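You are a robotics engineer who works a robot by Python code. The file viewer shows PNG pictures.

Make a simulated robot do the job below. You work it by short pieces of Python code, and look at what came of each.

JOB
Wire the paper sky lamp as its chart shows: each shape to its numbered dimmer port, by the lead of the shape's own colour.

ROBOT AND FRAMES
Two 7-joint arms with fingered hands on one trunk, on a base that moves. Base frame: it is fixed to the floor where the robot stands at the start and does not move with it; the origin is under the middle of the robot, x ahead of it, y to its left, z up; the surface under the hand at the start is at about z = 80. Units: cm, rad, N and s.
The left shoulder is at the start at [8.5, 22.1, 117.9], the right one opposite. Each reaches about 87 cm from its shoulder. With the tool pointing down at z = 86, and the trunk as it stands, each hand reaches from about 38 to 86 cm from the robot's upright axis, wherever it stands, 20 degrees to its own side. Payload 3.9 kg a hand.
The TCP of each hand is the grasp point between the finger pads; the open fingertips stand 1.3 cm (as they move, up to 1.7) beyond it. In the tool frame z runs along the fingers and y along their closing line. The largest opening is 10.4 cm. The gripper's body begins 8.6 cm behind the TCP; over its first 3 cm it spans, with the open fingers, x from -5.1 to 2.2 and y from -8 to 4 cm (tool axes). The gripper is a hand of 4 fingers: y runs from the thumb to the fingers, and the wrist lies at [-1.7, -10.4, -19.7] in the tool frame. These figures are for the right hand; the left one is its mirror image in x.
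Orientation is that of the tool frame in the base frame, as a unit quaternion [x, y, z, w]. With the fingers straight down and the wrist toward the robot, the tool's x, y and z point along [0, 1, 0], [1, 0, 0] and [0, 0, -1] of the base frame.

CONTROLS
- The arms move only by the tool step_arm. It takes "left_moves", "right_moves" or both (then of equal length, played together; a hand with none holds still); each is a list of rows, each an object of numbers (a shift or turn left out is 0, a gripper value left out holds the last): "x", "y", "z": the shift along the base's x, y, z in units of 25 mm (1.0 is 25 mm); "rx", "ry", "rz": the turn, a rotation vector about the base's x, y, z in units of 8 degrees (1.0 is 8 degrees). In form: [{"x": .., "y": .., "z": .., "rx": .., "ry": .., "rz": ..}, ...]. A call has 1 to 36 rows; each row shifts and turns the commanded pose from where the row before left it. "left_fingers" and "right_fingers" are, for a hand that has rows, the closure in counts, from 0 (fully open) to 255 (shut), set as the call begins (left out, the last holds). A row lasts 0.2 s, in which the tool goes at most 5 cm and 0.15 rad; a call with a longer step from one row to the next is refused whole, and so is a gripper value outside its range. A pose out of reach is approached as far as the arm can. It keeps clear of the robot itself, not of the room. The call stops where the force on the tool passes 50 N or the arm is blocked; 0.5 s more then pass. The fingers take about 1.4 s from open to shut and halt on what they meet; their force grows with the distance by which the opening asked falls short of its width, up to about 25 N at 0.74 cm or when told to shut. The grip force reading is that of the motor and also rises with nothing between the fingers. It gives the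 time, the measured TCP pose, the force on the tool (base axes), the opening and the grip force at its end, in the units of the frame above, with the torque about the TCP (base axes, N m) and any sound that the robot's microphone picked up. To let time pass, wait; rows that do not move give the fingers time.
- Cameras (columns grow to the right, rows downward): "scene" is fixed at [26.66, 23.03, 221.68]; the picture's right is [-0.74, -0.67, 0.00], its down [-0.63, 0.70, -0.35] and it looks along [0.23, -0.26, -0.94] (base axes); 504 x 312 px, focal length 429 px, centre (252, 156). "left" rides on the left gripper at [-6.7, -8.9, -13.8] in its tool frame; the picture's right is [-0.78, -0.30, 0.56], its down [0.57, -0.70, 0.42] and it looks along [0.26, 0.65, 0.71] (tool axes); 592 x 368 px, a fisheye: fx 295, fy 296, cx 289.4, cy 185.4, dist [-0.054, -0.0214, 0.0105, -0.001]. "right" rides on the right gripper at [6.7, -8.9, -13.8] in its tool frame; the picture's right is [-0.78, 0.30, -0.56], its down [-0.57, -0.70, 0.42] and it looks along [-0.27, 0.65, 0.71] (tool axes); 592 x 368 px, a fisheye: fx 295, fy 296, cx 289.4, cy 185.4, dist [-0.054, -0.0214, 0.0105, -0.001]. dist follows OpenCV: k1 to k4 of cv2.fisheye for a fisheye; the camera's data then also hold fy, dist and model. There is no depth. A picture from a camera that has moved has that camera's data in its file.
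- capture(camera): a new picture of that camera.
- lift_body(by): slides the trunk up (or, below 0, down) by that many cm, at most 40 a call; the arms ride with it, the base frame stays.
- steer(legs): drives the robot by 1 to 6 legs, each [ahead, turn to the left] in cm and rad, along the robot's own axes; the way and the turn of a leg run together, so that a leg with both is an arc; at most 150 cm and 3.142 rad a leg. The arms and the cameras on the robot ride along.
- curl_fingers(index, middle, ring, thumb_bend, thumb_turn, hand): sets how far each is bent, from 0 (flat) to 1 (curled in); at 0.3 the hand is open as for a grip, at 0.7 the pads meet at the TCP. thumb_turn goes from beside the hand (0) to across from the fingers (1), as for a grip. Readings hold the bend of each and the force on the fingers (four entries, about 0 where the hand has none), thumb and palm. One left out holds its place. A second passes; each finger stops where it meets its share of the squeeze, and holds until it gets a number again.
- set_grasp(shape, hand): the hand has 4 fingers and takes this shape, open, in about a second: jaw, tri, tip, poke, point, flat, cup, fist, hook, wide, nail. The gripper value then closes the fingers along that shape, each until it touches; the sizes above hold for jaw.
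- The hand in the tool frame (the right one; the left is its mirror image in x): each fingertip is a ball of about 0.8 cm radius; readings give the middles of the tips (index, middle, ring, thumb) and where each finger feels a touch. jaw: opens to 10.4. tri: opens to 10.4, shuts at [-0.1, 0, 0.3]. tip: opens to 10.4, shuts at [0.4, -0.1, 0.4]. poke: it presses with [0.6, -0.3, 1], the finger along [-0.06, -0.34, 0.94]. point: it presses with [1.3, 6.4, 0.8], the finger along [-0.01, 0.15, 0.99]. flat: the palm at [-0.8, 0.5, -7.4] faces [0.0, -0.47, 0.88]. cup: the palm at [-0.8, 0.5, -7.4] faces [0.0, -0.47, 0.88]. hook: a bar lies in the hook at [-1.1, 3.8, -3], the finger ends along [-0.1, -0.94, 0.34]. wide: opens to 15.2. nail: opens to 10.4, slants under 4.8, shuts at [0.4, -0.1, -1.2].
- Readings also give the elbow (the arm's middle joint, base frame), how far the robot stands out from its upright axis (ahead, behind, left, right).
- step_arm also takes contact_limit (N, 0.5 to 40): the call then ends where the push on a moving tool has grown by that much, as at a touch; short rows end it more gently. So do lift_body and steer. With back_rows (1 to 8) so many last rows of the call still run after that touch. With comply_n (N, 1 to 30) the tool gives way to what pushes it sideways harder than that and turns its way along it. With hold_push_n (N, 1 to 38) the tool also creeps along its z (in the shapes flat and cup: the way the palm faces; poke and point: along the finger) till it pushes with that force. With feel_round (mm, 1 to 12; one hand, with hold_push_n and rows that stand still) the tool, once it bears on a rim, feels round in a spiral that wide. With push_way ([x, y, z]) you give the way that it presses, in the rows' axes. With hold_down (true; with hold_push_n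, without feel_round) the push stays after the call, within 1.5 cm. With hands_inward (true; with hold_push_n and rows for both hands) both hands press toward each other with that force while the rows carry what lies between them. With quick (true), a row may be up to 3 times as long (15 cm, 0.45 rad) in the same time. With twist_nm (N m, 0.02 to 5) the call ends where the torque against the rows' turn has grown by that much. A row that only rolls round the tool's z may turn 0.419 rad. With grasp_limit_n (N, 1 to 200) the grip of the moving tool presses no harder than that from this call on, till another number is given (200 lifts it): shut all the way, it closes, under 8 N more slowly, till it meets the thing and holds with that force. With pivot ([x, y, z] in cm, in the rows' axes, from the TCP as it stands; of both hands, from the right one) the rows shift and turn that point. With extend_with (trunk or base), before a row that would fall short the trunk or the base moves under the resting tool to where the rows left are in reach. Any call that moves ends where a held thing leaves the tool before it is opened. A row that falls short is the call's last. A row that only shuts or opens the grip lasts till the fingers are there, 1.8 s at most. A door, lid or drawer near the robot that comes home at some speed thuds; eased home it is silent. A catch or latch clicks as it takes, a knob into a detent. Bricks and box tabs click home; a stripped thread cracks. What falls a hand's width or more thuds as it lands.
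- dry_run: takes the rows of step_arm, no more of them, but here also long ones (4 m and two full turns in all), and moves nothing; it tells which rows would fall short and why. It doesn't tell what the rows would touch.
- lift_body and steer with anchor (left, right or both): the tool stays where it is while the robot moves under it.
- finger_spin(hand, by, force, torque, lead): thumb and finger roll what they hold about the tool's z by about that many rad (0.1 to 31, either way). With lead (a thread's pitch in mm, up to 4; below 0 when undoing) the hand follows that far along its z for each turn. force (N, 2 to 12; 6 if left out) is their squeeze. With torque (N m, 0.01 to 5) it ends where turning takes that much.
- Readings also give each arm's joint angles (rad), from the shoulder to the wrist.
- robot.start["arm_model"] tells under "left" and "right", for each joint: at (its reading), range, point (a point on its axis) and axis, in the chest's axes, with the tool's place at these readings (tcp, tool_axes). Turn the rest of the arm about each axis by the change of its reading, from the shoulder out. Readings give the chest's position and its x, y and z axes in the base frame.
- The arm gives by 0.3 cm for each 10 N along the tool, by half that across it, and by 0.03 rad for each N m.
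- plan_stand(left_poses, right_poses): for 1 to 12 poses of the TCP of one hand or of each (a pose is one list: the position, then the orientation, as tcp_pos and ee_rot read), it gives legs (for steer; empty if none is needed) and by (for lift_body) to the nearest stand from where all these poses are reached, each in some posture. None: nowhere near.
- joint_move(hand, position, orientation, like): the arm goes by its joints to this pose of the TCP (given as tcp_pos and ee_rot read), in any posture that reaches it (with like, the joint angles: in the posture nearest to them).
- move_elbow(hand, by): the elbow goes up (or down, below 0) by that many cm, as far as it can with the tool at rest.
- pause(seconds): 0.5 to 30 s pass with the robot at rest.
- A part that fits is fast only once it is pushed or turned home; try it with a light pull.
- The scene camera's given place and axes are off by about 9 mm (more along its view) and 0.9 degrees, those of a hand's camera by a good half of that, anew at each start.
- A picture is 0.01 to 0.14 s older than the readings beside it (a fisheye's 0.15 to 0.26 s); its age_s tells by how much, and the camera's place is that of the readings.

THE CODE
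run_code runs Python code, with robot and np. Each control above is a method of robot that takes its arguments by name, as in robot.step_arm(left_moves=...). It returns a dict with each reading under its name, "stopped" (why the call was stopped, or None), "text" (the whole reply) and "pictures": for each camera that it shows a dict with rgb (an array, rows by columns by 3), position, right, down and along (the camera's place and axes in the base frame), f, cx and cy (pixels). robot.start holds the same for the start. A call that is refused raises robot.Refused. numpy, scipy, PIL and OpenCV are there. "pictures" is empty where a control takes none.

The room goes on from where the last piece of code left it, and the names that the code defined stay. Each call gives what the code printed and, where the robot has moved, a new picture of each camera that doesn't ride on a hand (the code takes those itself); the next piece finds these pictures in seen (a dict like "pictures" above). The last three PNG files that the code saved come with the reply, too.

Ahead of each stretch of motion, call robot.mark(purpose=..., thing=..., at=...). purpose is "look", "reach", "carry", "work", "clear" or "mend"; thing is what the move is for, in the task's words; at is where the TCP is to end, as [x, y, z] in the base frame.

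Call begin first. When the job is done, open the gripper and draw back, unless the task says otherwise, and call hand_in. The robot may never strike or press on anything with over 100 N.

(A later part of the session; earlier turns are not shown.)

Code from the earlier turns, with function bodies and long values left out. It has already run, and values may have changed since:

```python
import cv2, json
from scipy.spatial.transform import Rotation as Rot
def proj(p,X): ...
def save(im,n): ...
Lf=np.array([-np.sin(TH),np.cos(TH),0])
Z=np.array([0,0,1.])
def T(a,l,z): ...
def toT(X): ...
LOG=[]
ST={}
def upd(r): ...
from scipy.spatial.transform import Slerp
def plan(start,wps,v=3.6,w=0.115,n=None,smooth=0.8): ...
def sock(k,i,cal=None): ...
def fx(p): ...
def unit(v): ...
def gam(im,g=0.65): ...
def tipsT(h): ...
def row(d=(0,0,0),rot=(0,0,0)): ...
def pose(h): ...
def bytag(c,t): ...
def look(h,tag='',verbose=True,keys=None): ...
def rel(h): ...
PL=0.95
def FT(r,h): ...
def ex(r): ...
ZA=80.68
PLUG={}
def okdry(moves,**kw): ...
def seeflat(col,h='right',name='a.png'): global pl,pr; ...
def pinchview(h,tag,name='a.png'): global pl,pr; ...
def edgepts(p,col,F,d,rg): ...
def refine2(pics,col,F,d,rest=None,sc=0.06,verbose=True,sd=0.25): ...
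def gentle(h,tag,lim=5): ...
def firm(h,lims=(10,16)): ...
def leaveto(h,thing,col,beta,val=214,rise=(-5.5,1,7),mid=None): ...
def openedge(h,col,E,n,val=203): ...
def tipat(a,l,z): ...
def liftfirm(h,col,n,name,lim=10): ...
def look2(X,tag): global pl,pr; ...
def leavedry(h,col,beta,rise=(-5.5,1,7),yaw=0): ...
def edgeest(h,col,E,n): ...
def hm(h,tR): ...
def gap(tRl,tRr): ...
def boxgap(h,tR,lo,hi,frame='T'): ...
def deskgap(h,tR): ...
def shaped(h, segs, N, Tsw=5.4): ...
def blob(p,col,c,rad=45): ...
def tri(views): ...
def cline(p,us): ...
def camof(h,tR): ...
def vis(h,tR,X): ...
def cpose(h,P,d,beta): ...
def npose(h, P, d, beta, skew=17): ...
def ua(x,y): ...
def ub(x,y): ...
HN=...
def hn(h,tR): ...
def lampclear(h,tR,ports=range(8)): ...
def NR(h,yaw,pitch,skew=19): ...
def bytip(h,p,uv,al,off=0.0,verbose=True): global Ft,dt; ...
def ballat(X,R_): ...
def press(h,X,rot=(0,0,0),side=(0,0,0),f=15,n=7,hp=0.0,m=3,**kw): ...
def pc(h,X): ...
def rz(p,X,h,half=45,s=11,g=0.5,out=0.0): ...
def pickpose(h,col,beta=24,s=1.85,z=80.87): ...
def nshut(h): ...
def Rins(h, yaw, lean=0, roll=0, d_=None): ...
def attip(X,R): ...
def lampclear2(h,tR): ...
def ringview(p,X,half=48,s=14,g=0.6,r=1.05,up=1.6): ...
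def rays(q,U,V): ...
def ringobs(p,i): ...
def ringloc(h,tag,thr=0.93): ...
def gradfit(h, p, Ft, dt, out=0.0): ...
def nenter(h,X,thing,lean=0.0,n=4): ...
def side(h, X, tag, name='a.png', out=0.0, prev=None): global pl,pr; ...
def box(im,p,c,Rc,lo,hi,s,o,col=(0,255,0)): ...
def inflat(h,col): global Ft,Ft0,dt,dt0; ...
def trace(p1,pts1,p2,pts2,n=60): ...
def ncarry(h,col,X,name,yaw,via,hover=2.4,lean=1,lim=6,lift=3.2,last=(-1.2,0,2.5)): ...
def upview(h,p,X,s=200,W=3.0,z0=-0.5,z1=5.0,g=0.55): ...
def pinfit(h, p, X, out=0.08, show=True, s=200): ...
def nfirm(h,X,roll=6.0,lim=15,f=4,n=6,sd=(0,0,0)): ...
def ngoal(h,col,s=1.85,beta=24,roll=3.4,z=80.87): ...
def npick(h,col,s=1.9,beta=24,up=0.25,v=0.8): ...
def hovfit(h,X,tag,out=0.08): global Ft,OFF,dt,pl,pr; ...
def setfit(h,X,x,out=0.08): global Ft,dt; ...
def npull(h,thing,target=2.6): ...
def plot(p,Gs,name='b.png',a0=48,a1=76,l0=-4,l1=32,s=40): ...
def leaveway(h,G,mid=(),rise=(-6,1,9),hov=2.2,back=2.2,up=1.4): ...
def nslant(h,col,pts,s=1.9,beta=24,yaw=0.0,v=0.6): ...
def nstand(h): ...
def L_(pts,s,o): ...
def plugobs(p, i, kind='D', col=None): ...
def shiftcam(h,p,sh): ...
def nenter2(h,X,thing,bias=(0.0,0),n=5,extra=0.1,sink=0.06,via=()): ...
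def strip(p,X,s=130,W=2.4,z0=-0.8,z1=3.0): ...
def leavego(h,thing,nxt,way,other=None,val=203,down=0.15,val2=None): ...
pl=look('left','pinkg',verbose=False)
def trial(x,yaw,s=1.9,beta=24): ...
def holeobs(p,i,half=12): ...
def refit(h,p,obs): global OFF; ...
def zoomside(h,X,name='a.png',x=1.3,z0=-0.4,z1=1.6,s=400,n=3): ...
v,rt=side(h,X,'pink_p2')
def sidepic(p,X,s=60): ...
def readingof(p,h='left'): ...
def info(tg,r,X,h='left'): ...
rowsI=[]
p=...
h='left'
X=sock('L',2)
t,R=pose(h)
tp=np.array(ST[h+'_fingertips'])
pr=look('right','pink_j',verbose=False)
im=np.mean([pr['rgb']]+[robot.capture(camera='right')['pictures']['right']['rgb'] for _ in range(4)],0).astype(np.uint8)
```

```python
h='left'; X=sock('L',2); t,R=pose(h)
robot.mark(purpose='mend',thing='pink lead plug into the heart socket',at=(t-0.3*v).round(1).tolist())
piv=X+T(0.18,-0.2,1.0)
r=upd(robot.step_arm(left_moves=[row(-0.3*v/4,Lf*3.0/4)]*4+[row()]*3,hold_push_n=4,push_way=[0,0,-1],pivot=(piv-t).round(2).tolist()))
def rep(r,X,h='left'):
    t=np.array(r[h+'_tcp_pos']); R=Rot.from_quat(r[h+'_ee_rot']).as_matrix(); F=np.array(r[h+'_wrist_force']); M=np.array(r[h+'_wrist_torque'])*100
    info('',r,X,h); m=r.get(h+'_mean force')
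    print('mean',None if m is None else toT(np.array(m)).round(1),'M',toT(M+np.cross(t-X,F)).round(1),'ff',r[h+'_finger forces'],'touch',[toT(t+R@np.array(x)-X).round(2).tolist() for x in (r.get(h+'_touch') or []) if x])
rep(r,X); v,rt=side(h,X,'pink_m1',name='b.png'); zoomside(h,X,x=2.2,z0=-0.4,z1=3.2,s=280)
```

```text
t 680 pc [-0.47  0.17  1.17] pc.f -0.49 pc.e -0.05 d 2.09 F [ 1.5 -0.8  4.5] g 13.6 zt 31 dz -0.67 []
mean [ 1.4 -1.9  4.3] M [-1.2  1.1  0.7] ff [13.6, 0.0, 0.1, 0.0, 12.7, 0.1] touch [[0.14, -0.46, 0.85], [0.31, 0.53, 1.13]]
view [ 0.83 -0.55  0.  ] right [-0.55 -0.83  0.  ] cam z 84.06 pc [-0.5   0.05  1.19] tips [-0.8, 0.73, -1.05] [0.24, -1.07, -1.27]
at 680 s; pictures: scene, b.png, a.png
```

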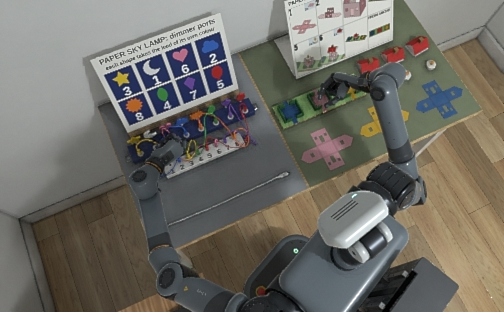

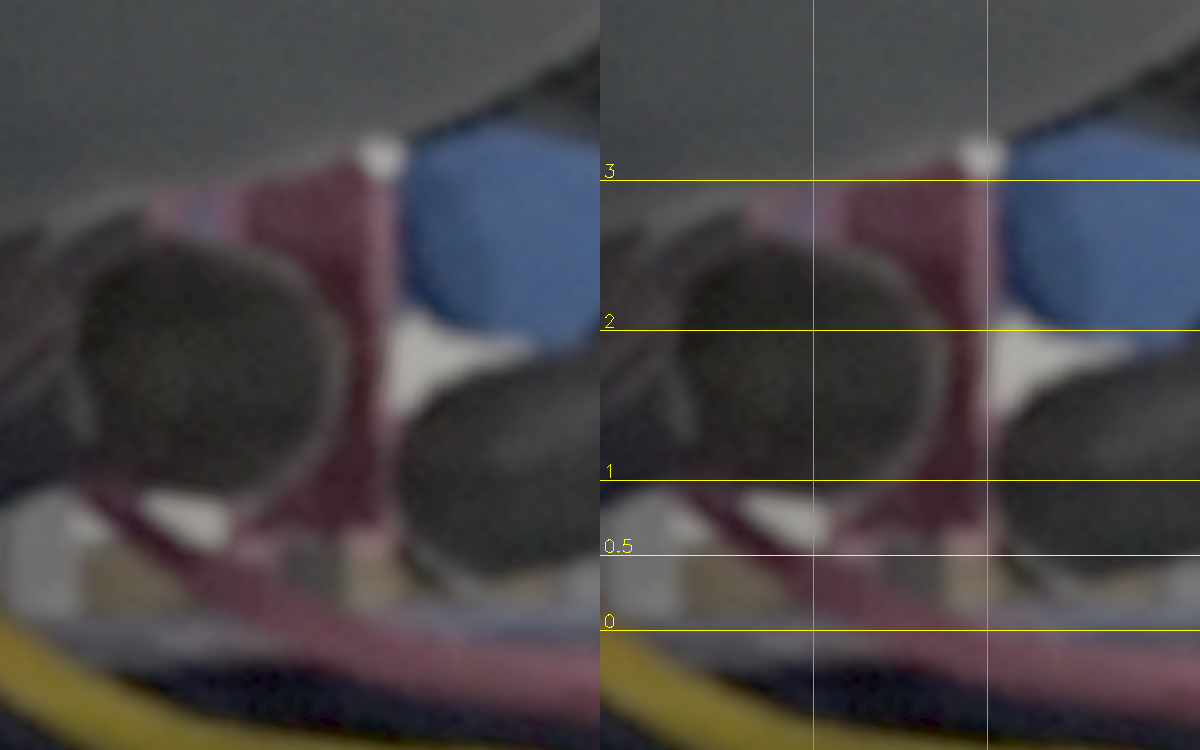

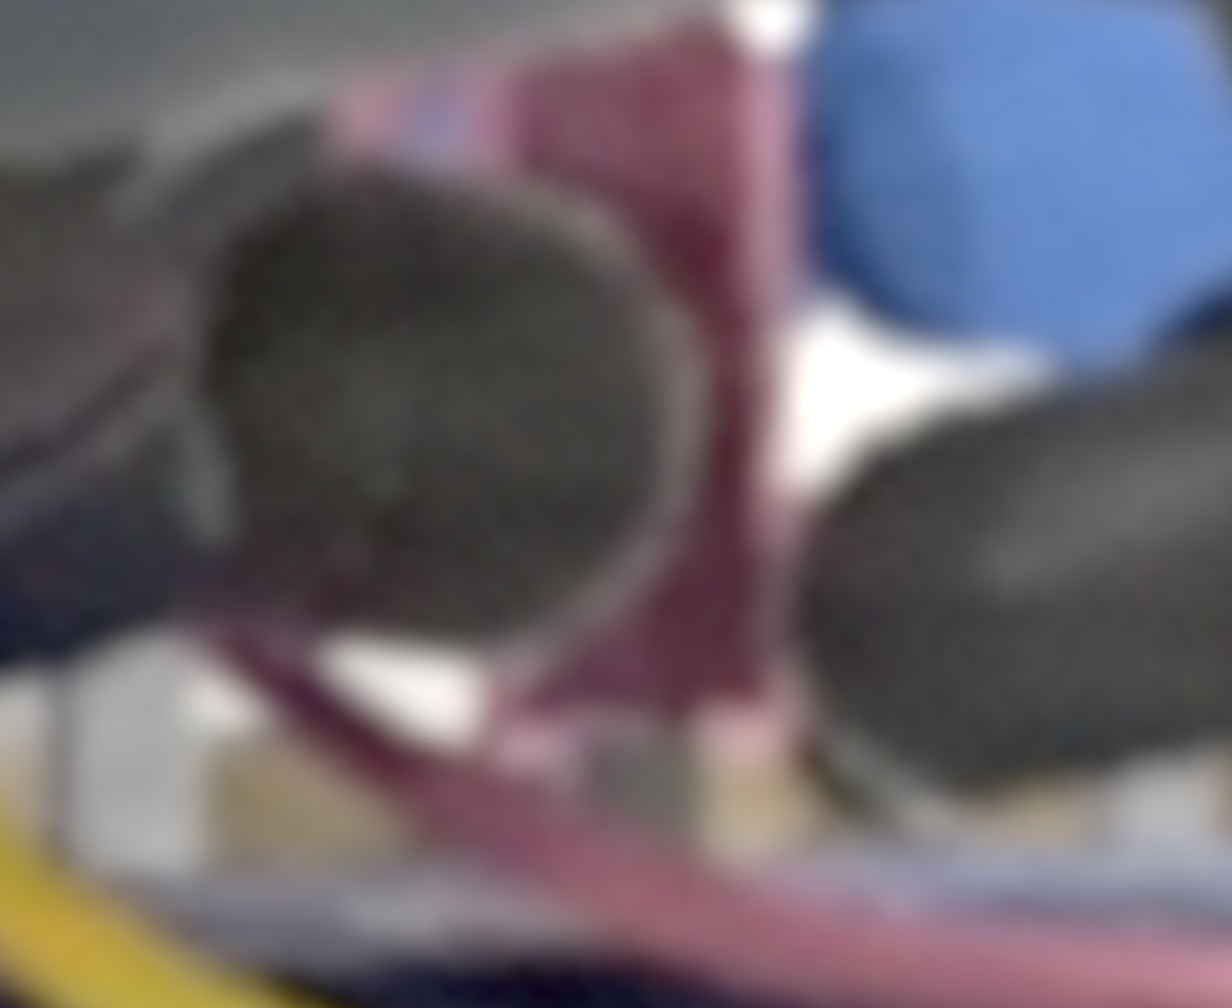

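```python
h='left'; X=sock('L',2); t,R=pose(h)
robot.mark(purpose='mend',thing='pink lead plug into the heart socket',at=(t+0.15*Z).round(1).tolist())
tp=np.array(ST[h+'_fingertips']); u=unit((R@(tp[3]-tp[0]))*[1,1,0])
r=upd(robot.step_arm(left_moves=[row(0.07*Z,np.cross(Z,u)*1.5)]*2,pivot=(X+0.3*Z-t).round(2).tolist()))
rep(r,X)
r=upd(robot.step_arm(left_moves=[row()]*4,left_fingers=255,grasp_limit_n=4.5))
rep(r,X); v,rt=side(h,X,'pink_m2',name='b.png'); zoomside(h,X,x=2.2,z0=-0.4,z1=3.2,s=280)
```

```text
t 681 pc [-0.56  0.23  1.31] pc.f -0.60 pc.e -0.09 d 2.09 F [ 0.7 -2.6  3.7] g 14.2 zt 32 dz -0.55 []
mean None M [2.9 2.2 1.6] ff [14.2, 0.0, 0.1, 0.0, 12.1, 0.0] touch [[0.03, -0.48, 0.98], [0.16, 0.58, 1.2]]
 t 682 pc [-0.6   0.35  1.25] pc.f -0.66 pc.e -0.22 d 2.20 F [-0.2 -0.7  3.4] g 7.5 zt 32 dz -0.41 []
mean [ 0.4 -2.   3.2] M [-2.4  2.2  1.6] ff [7.5, 0.0, 0.0, 0.0, 5.7, 0.1] touch [[-0.04, -0.37, 1.03], [0.19, 0.71, 1.39]]
view [ 0.83 -0.55  0.  ] right [-0.55 -0.83  0.  ] cam z 83.87 pc [-0.64  0.24  1.27] tips [-0.8, 0.73, -1.05] [0.12, -1.26, -1.28]
at 682 s; pictures: scene, b.png, a.png
```

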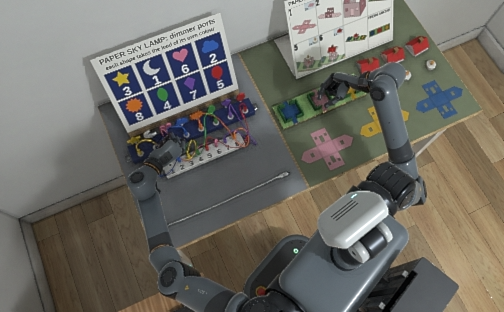

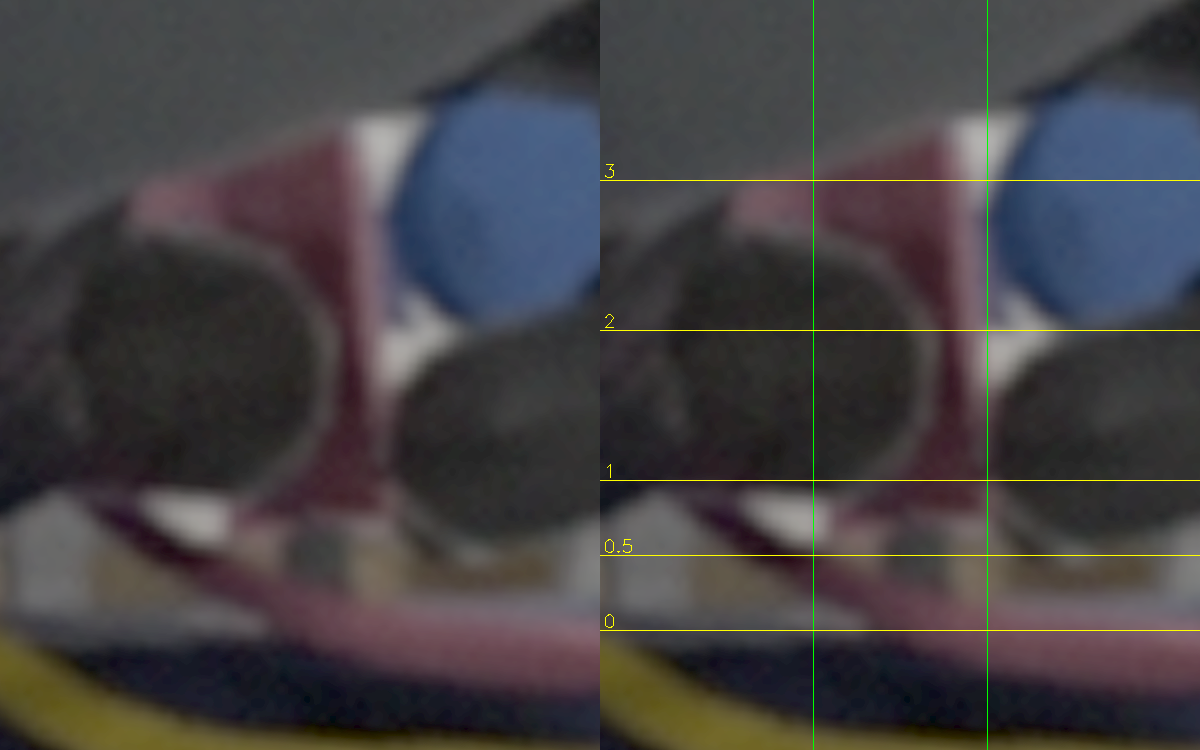

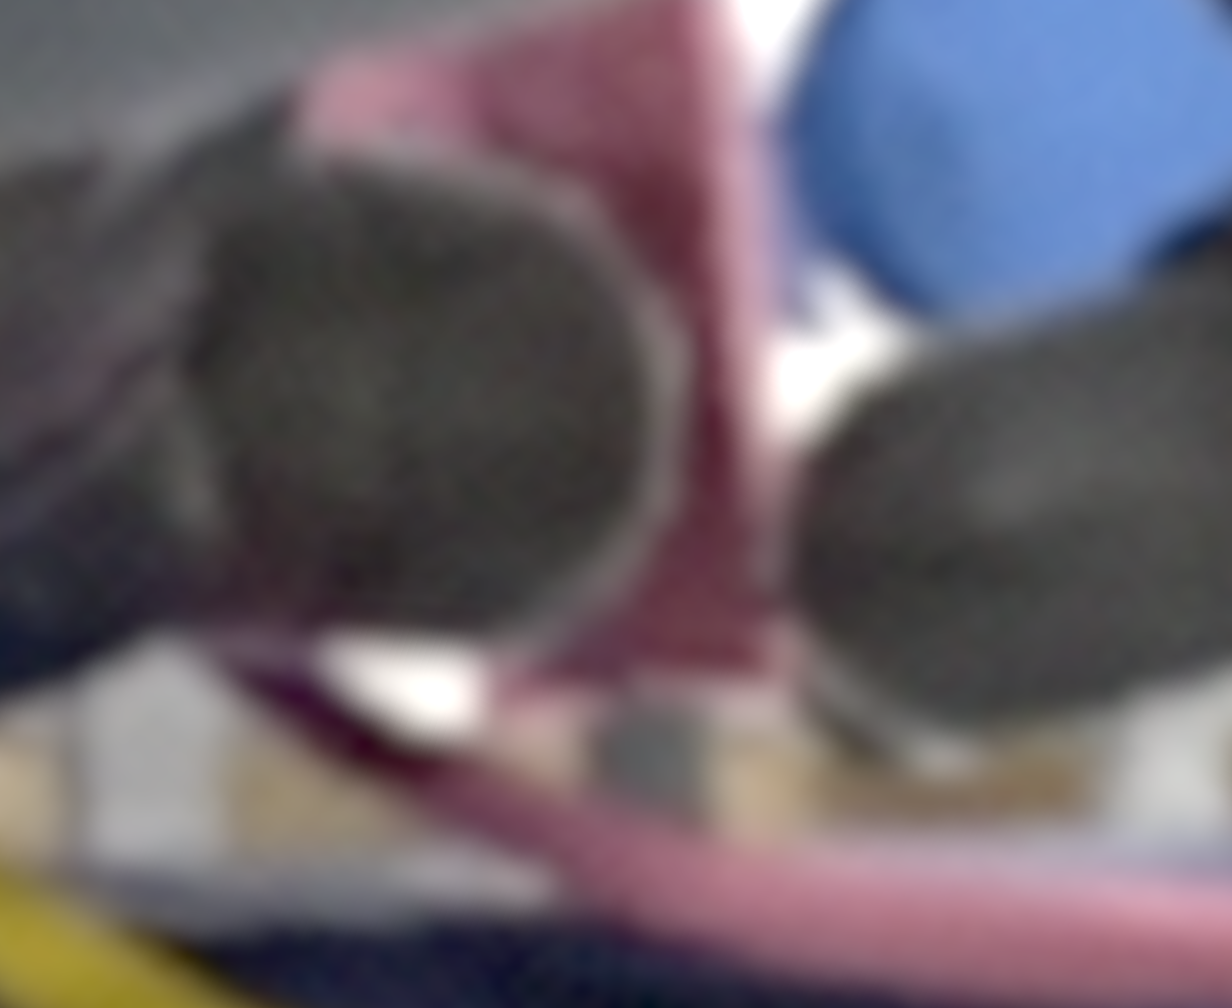

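```python
h='left'; X=sock('L',2); t,R=pose(h)
robot.mark(purpose='mend',thing='pink lead plug into the heart socket',at=(t+T(-0.2,-0.17,-0.2)).round(1).tolist())
r=upd(robot.step_arm(left_moves=[row(T(-0.18,-0.17,0)/3)]*3+[row()]*3,left_fingers=255,grasp_limit_n=4.5,hold_push_n=2.5,push_way=[0,0,-1]))
rep(r,X); v,rt=side(h,X,'pink_m3',name='b.png'); zoomside(h,X,x=2.2,z0=-0.4,z1=3.2,s=280)
```

```text
t 684 pc [-0.74  0.28  1.18] pc.f -0.79 pc.e -0.12 d 2.21 F [1.1 0.3 3.5] g 4.2 zt 32 dz -0.43 []
mean [1.4 0.8 2.5] M [ 2.3 -0.2 -1.7] ff [4.2, 0.0, 0.0, 0.0, 5.8, 0.1] touch [[-0.13, -0.4, 1.01], [-0.01, 0.71, 0.88]]
view [ 0.84 -0.55  0.  ] right [-0.55 -0.84  0.  ] cam z 83.82 pc [-0.78  0.16  1.19] tips [-0.81, 0.72, -1.06] [0.12, -1.27, -1.3]
at 683 s; pictures: scene, b.png, a.png
```

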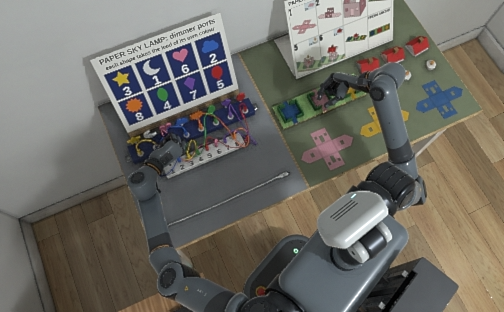

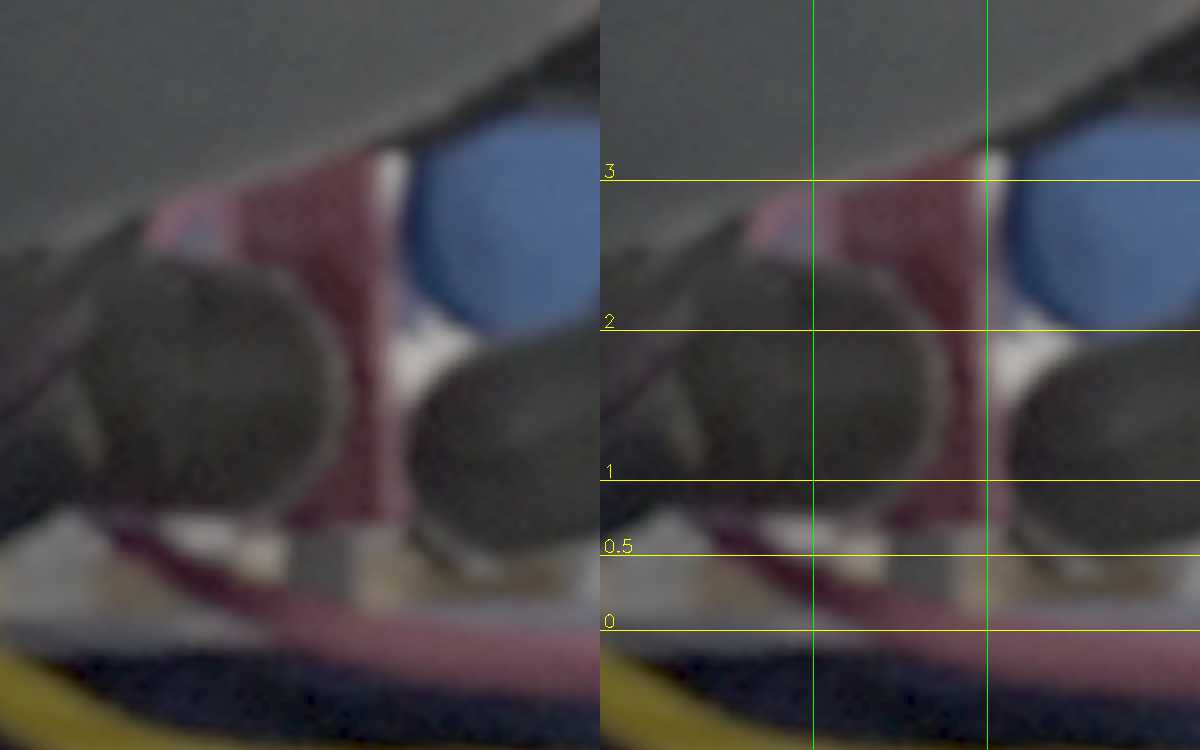

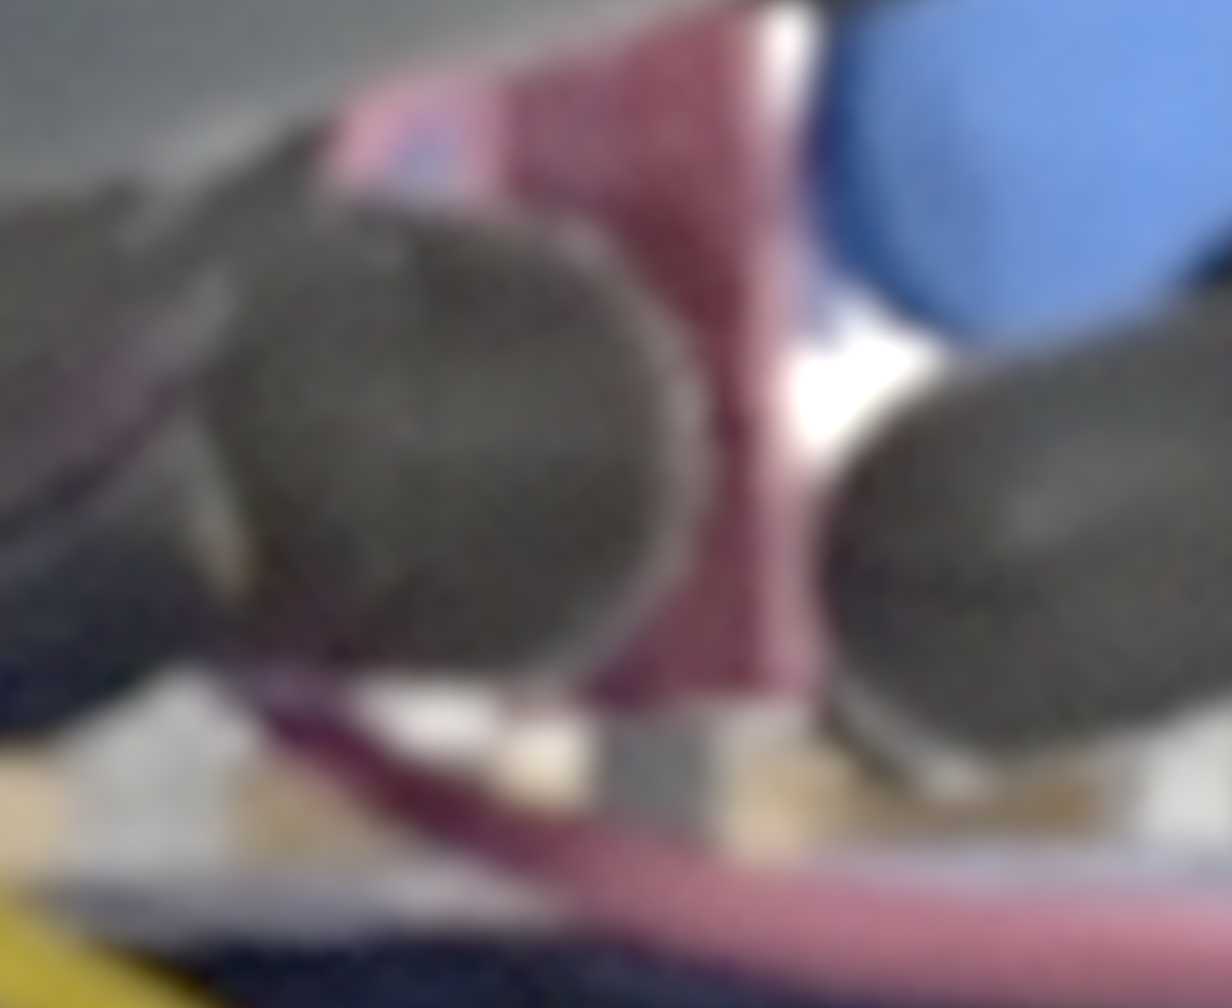

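```python
h='left'; X=sock('L',2); t,R=pose(h)
robot.mark(purpose='work',thing='pink lead plug into the heart socket',at=(t+T(0.1,0.05,-0.35)).round(1).tolist())
r=upd(robot.step_arm(left_moves=[row(T(0.09,0.05,0)/2,np.cross(Z,rt)*1.0)]*2+[row()]*4,left_fingers=255,grasp_limit_n=6.5,hold_push_n=3.5,push_way=[0,0,-1],pivot=(X+1.0*Z-t).round(2).tolist()))
rep(r,X); v,rt=side(h,X,'pink_m4',name='b.png'); zoomside(h,X,x=2.2,z0=-0.4,z1=3.2,s=280)
```

```text
t 685 pc [-0.71  0.23  1.17] pc.f -0.74 pc.e -0.09 d 2.21 F [-0.6  0.8  3.2] g 7.2 zt 31 dz -0.49 []
mean [-0.4  0.7  3. ] M [ 2.2  5.  -0.7] ff [7.2, 0.0, 0.0, 0.0, 7.5, 0.0] touch [[-0.06, -0.5, 0.93], [0.06, 0.71, 0.92]]
view [ 0.84 -0.55  0.  ] right [-0.55 -0.84  0.  ] cam z 83.92 pc [-0.74  0.12  1.19] tips [-0.81, 0.72, -1.06] [0.12, -1.27, -1.3]
at 685 s; pictures: scene, b.png, a.png
```

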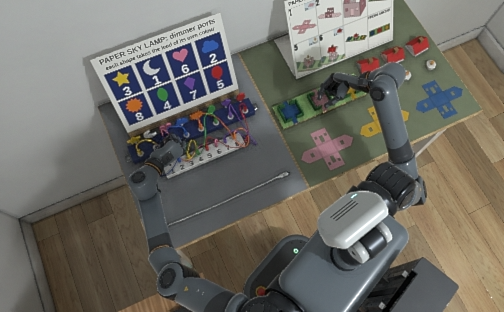

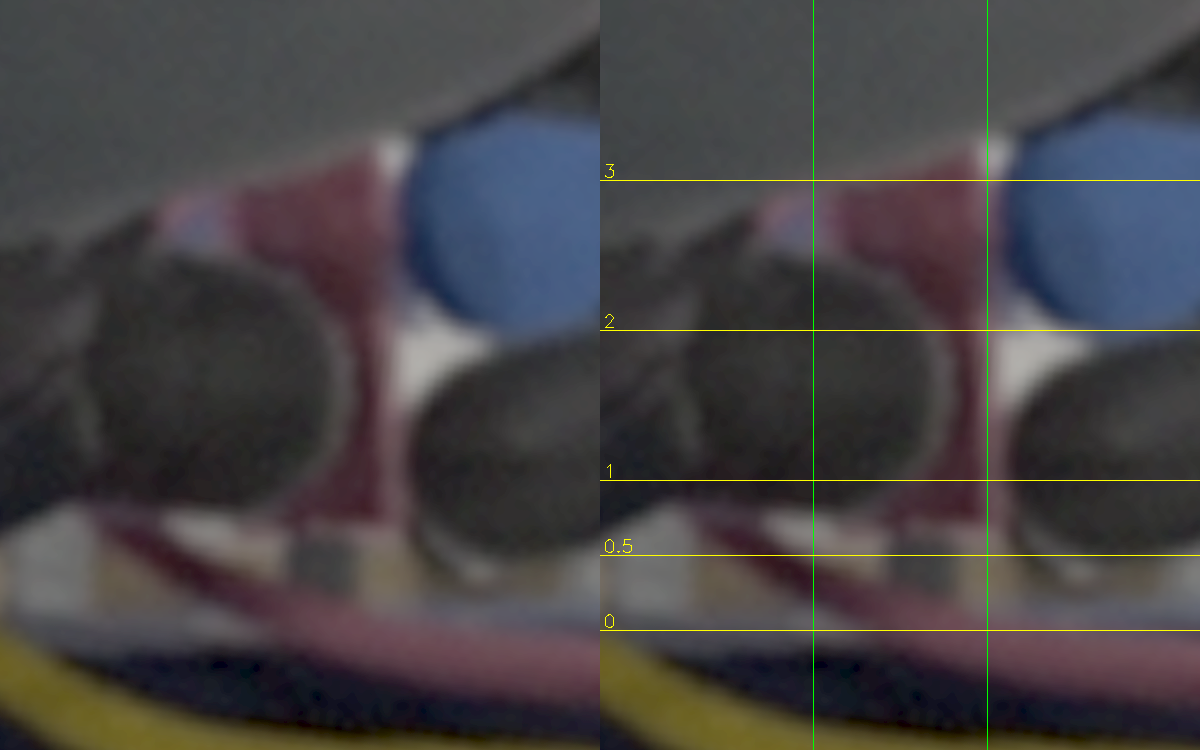

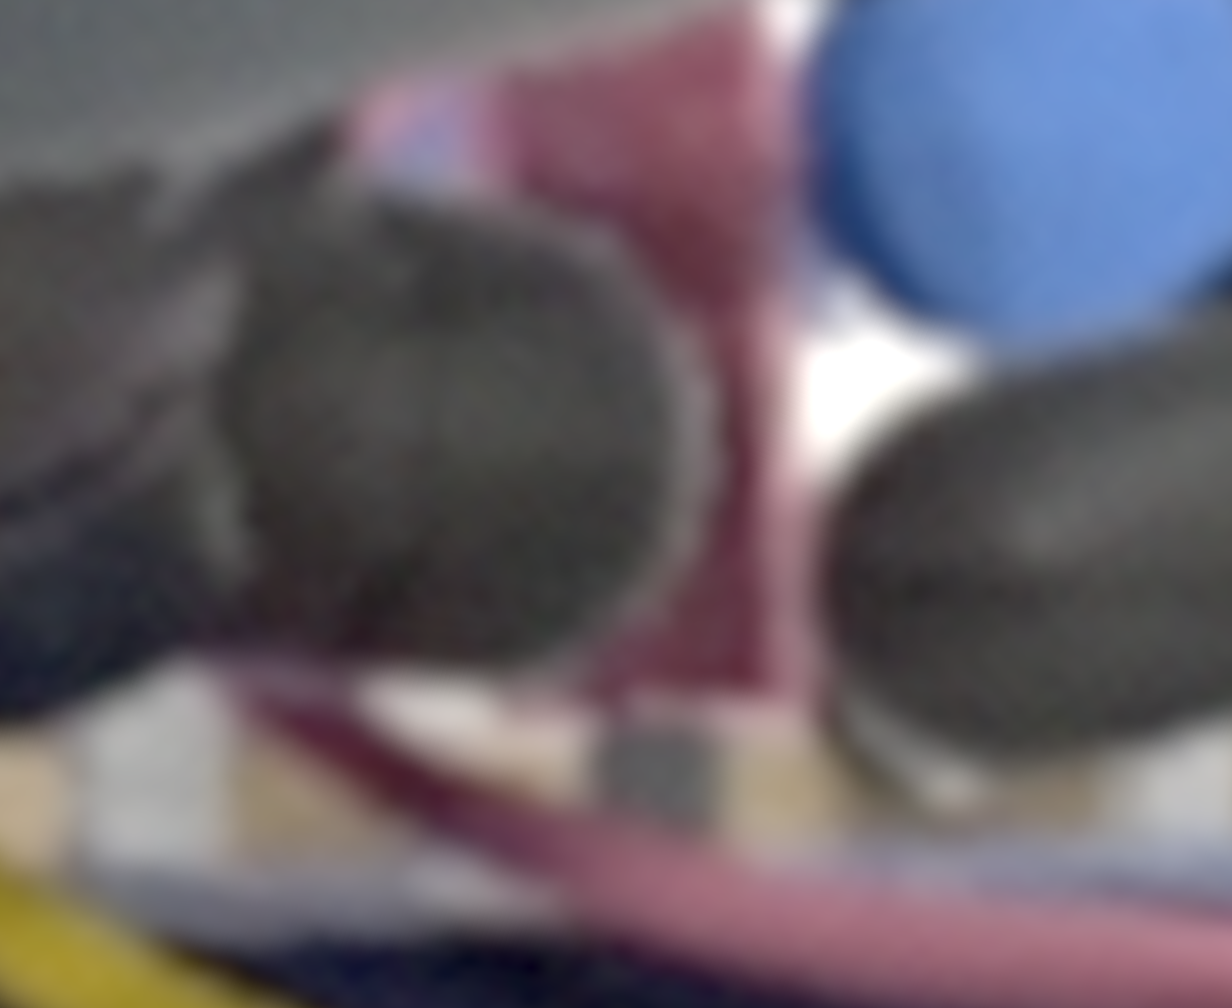

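```python
h='left'; X=sock('L',2); t,R=pose(h)
dW=unit(-Z-np.radians(3)*v+np.radians(1.5)*rt); Ft,dt=R.T@(X+0.68*Z-t),R.T@dW; rel(h)
PLUG['tmp']=(T(60.8,7.3,ZA),unit(T(-0.12,-0.99,0))); G=ngoal(h,'tmp',1.3,24); del PLUG['tmp']
# raise till the plug's lowest edge is 0.1 above the table
def lowplug(G):
    F_=G[0]+G[1]@Ft; d_=G[1]@dt; return min(F_[2],(F_-2.6*d_)[2])-0.58,(F_+PL*d_)[2]-0.27,toT(F_-1.3*d_).round(2),toT(d_).round(2)
lp=lowplug(G); print(lp); G=(G[0]+(80.1+0.25-min(lp[:2]))*Z,G[1]); print(lowplug(G),(hn(h,G)[:,2]-HN[:,3]).min(),lampclear2(h,G))
S_=Slerp([0,1],Rot.from_matrix([R,G[1]]))
way=[(t+T(0,0,3.2),R),(t+T(-2.4,0,6),R),(T(67,27,95),S_(0.12).as_matrix()),(T(61.5,15,92.5),S_(0.6).as_matrix()),(G[0]+T(0,0.5,4.5),S_(0.97).as_matrix()),(G[0]+0.6*Z,G[1])]
for w in way: print(toT(w[0]).round(1),'low',(hn(h,w)[:,2]-HN[:,3]).min().round(1),'cam',hn(h,w)[19].round(1))
print(okdry({h:way})); GSET=G
```

```text
pinch behind front 0.47, axis offset along closing -0.03, outward 0.78, angle to closing 13.2, alpha 63.4
(np.float64(79.37024579167532), np.float64(79.6154211630208), array([60.81,  8.23, 80.04]), array([-0.06, -1.  , -0.07]))
(np.float64(80.35), np.float64(80.59517537134548), array([60.81,  8.23, 81.02]), array([-0.06, -1.  , -0.07])) 81.0321521280363 ('plugs', (4.4, 8, 2), 'shapes', (14.7, 2), 'cam', [53.2, 5.5, 96.4], 'lampplugs', (9, 0, 0), 'box', 1.6)
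[79.4 31.5 87.3] low 85.2 cam [64.8 41.5 87.2]
[77.  31.5 90.1] low 88.0 cam [62.4 41.5 90. ]
[67. 27. 95.] low 94.1 cam [51.  34.6 96.1]
[61.5 15.  92.5] low 92.4 cam [ 46.4  14.5 101.8]
[61.   7.7 85. ] low 85.5 cam [ 52.6   5.9 100.5]
[61.   7.2 81.1] low 81.6 cam [53.2  5.5 97. ]
True
at 685 s; pictures: scene
```

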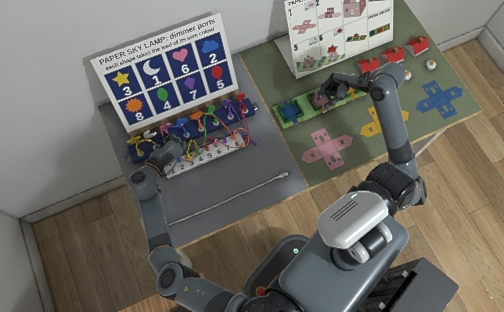

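```python
h='left'; t,R=pose(h)
rows=plan((t+1.2*Z,R),way,v=2.8,smooth=0.6); print(len(rows))
robot.mark(purpose='mend',thing='pink lead plug, set down for a new grip',at=GSET[0].round(1).tolist())
r=upd(robot.step_arm(left_moves=[row(0.3*Z),row(0.4*Z),row(0.5*Z)]+rows+[row()]*2,left_fingers=255,grasp_limit_n=7))
print(FT(r,h),r[h+'_finger forces'],r[h+'_fingertips'],r.get(h+'_touch'),ex(r))
pinchview(h,'pink_b1')
save(cv2.resize(gam(pl['rgb']),None,fx=2,fy=2,interpolation=cv2.INTER_CUBIC),'b.png')
save(cv2.resize(gam(pr['rgb'])[100:330,0:300],None,fx=4,fy=4,interpolation=cv2.INTER_CUBIC),'c.png')
```

```text
25
('F', [0.7, 0.7, -0.2], 'mean', [-0.3, -0.2, 0.1]) [4.0, 0.1, 0.0, 0.0, 4.1, 0.0] [[-0.81, 0.72, -1.06], [1.05, -0.3, -5.26], [3.01, -0.54, -5.99], [-0.08, -1.37, -1.18]] [[-0.25, 0.24, -0.48], None, None, [-0.07, -0.88, -0.43]] ['stops so far: 1']
at 691 s; pictures: scene, a.png, b.png, c.png
```

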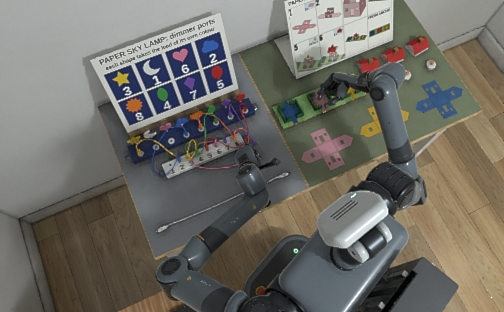

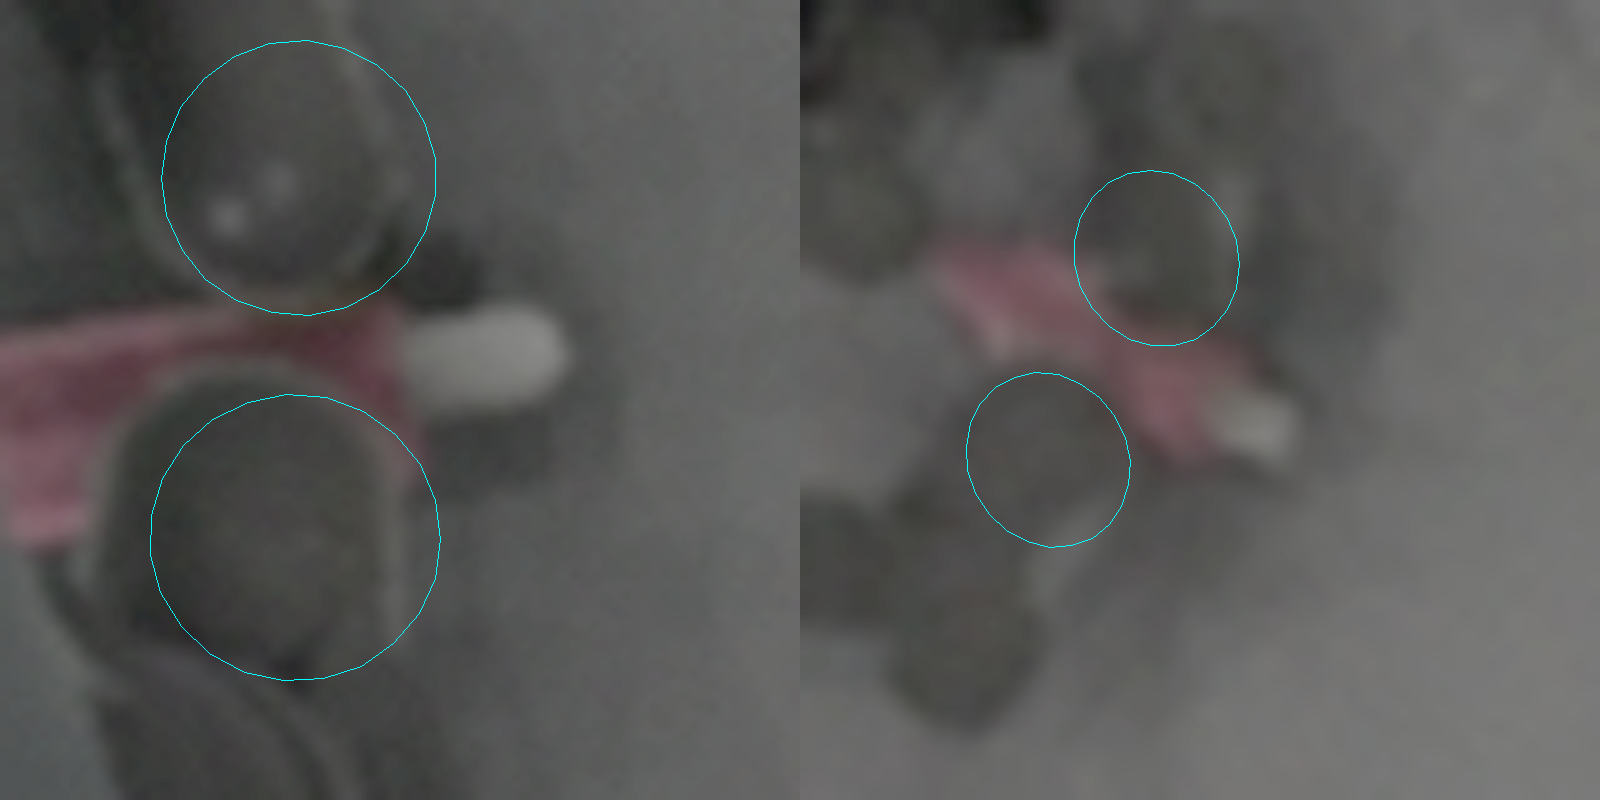

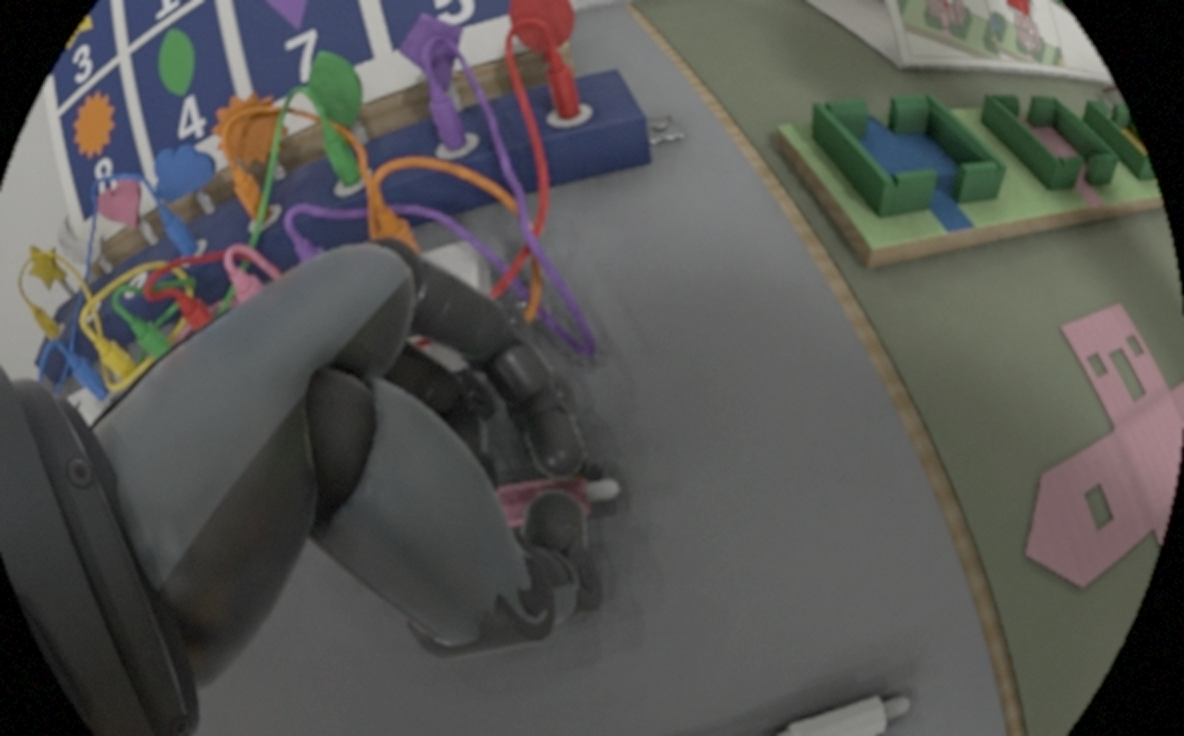

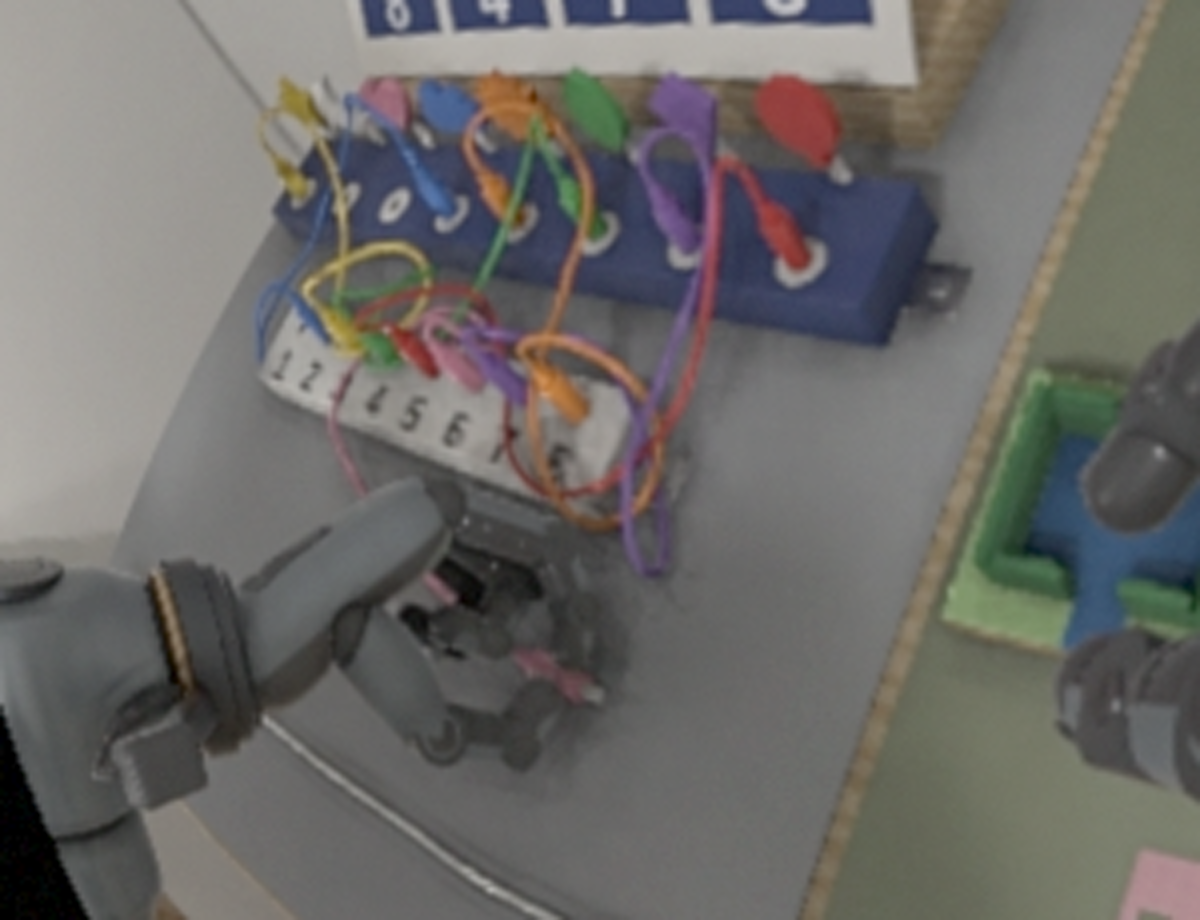

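```python
h='left'; t,R=pose(h)
robot.mark(purpose='mend',thing='pink lead plug, set down for a new grip',at=(t-0.95*Z).round(1).tolist())
r=upd(robot.step_arm(left_moves=[row(-0.3*Z)]*2+[row(-0.15*Z)]*3,contact_limit=1.5)); print(tipsT(h)[[0,3]].round(2),FT(r,h),ex(r))
r=upd(robot.step_arm(left_moves=[row()]*3,left_fingers=208)); print(tipsT(h)[[0,3]].round(2),FT(r,h),r[h+'_gripper_width'],ex(r))
PLUG['pink']=(T(60.8,8.1,ZA),unit(T(-0.06,-1,0)))
seeflat('pink','left')
def tipsrel(col,h='left'):
    c,d=PLUG[col]; n=np.cross(Z,d); t,R=pose(h); tp=np.array(ST[h+'_fingertips'])
    for i in (0,3):
        w=t+R@tp[i]-(c+1.3*d); print(i,'s %.2f'%-(w@d),'side %.2f'%(w@n),'z %.2f'%w[2])
tipsrel('pink')
```

```text
[[61.96  7.25 81.58]
 [59.86  7.73 81.59]] ('F', [0.2, 0.5, 0.0], 'mean', None) ['stops so far: 1', "stopped in row 4 (left hand): the force on the tool changed by as much as was asked; the commanded pose now lies on the row's line, as far along as the tool got"]
[[62.83  7.36 81.69]
 [59.27  7.54 81.7 ]] ('F', [0.5, -0.6, -0.8], 'mean', [0.2, 0.1, -0.1]) 2.0 ['stops so far: 1']
pink centre [60.98  7.96 80.68] dir [-0.251 -0.968  0.   ] cost -23.7
0 s 1.05 side 1.85 z 0.91
3 s 0.34 side -1.64 z 0.92
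at 694 s; pictures: scene, a.png
```

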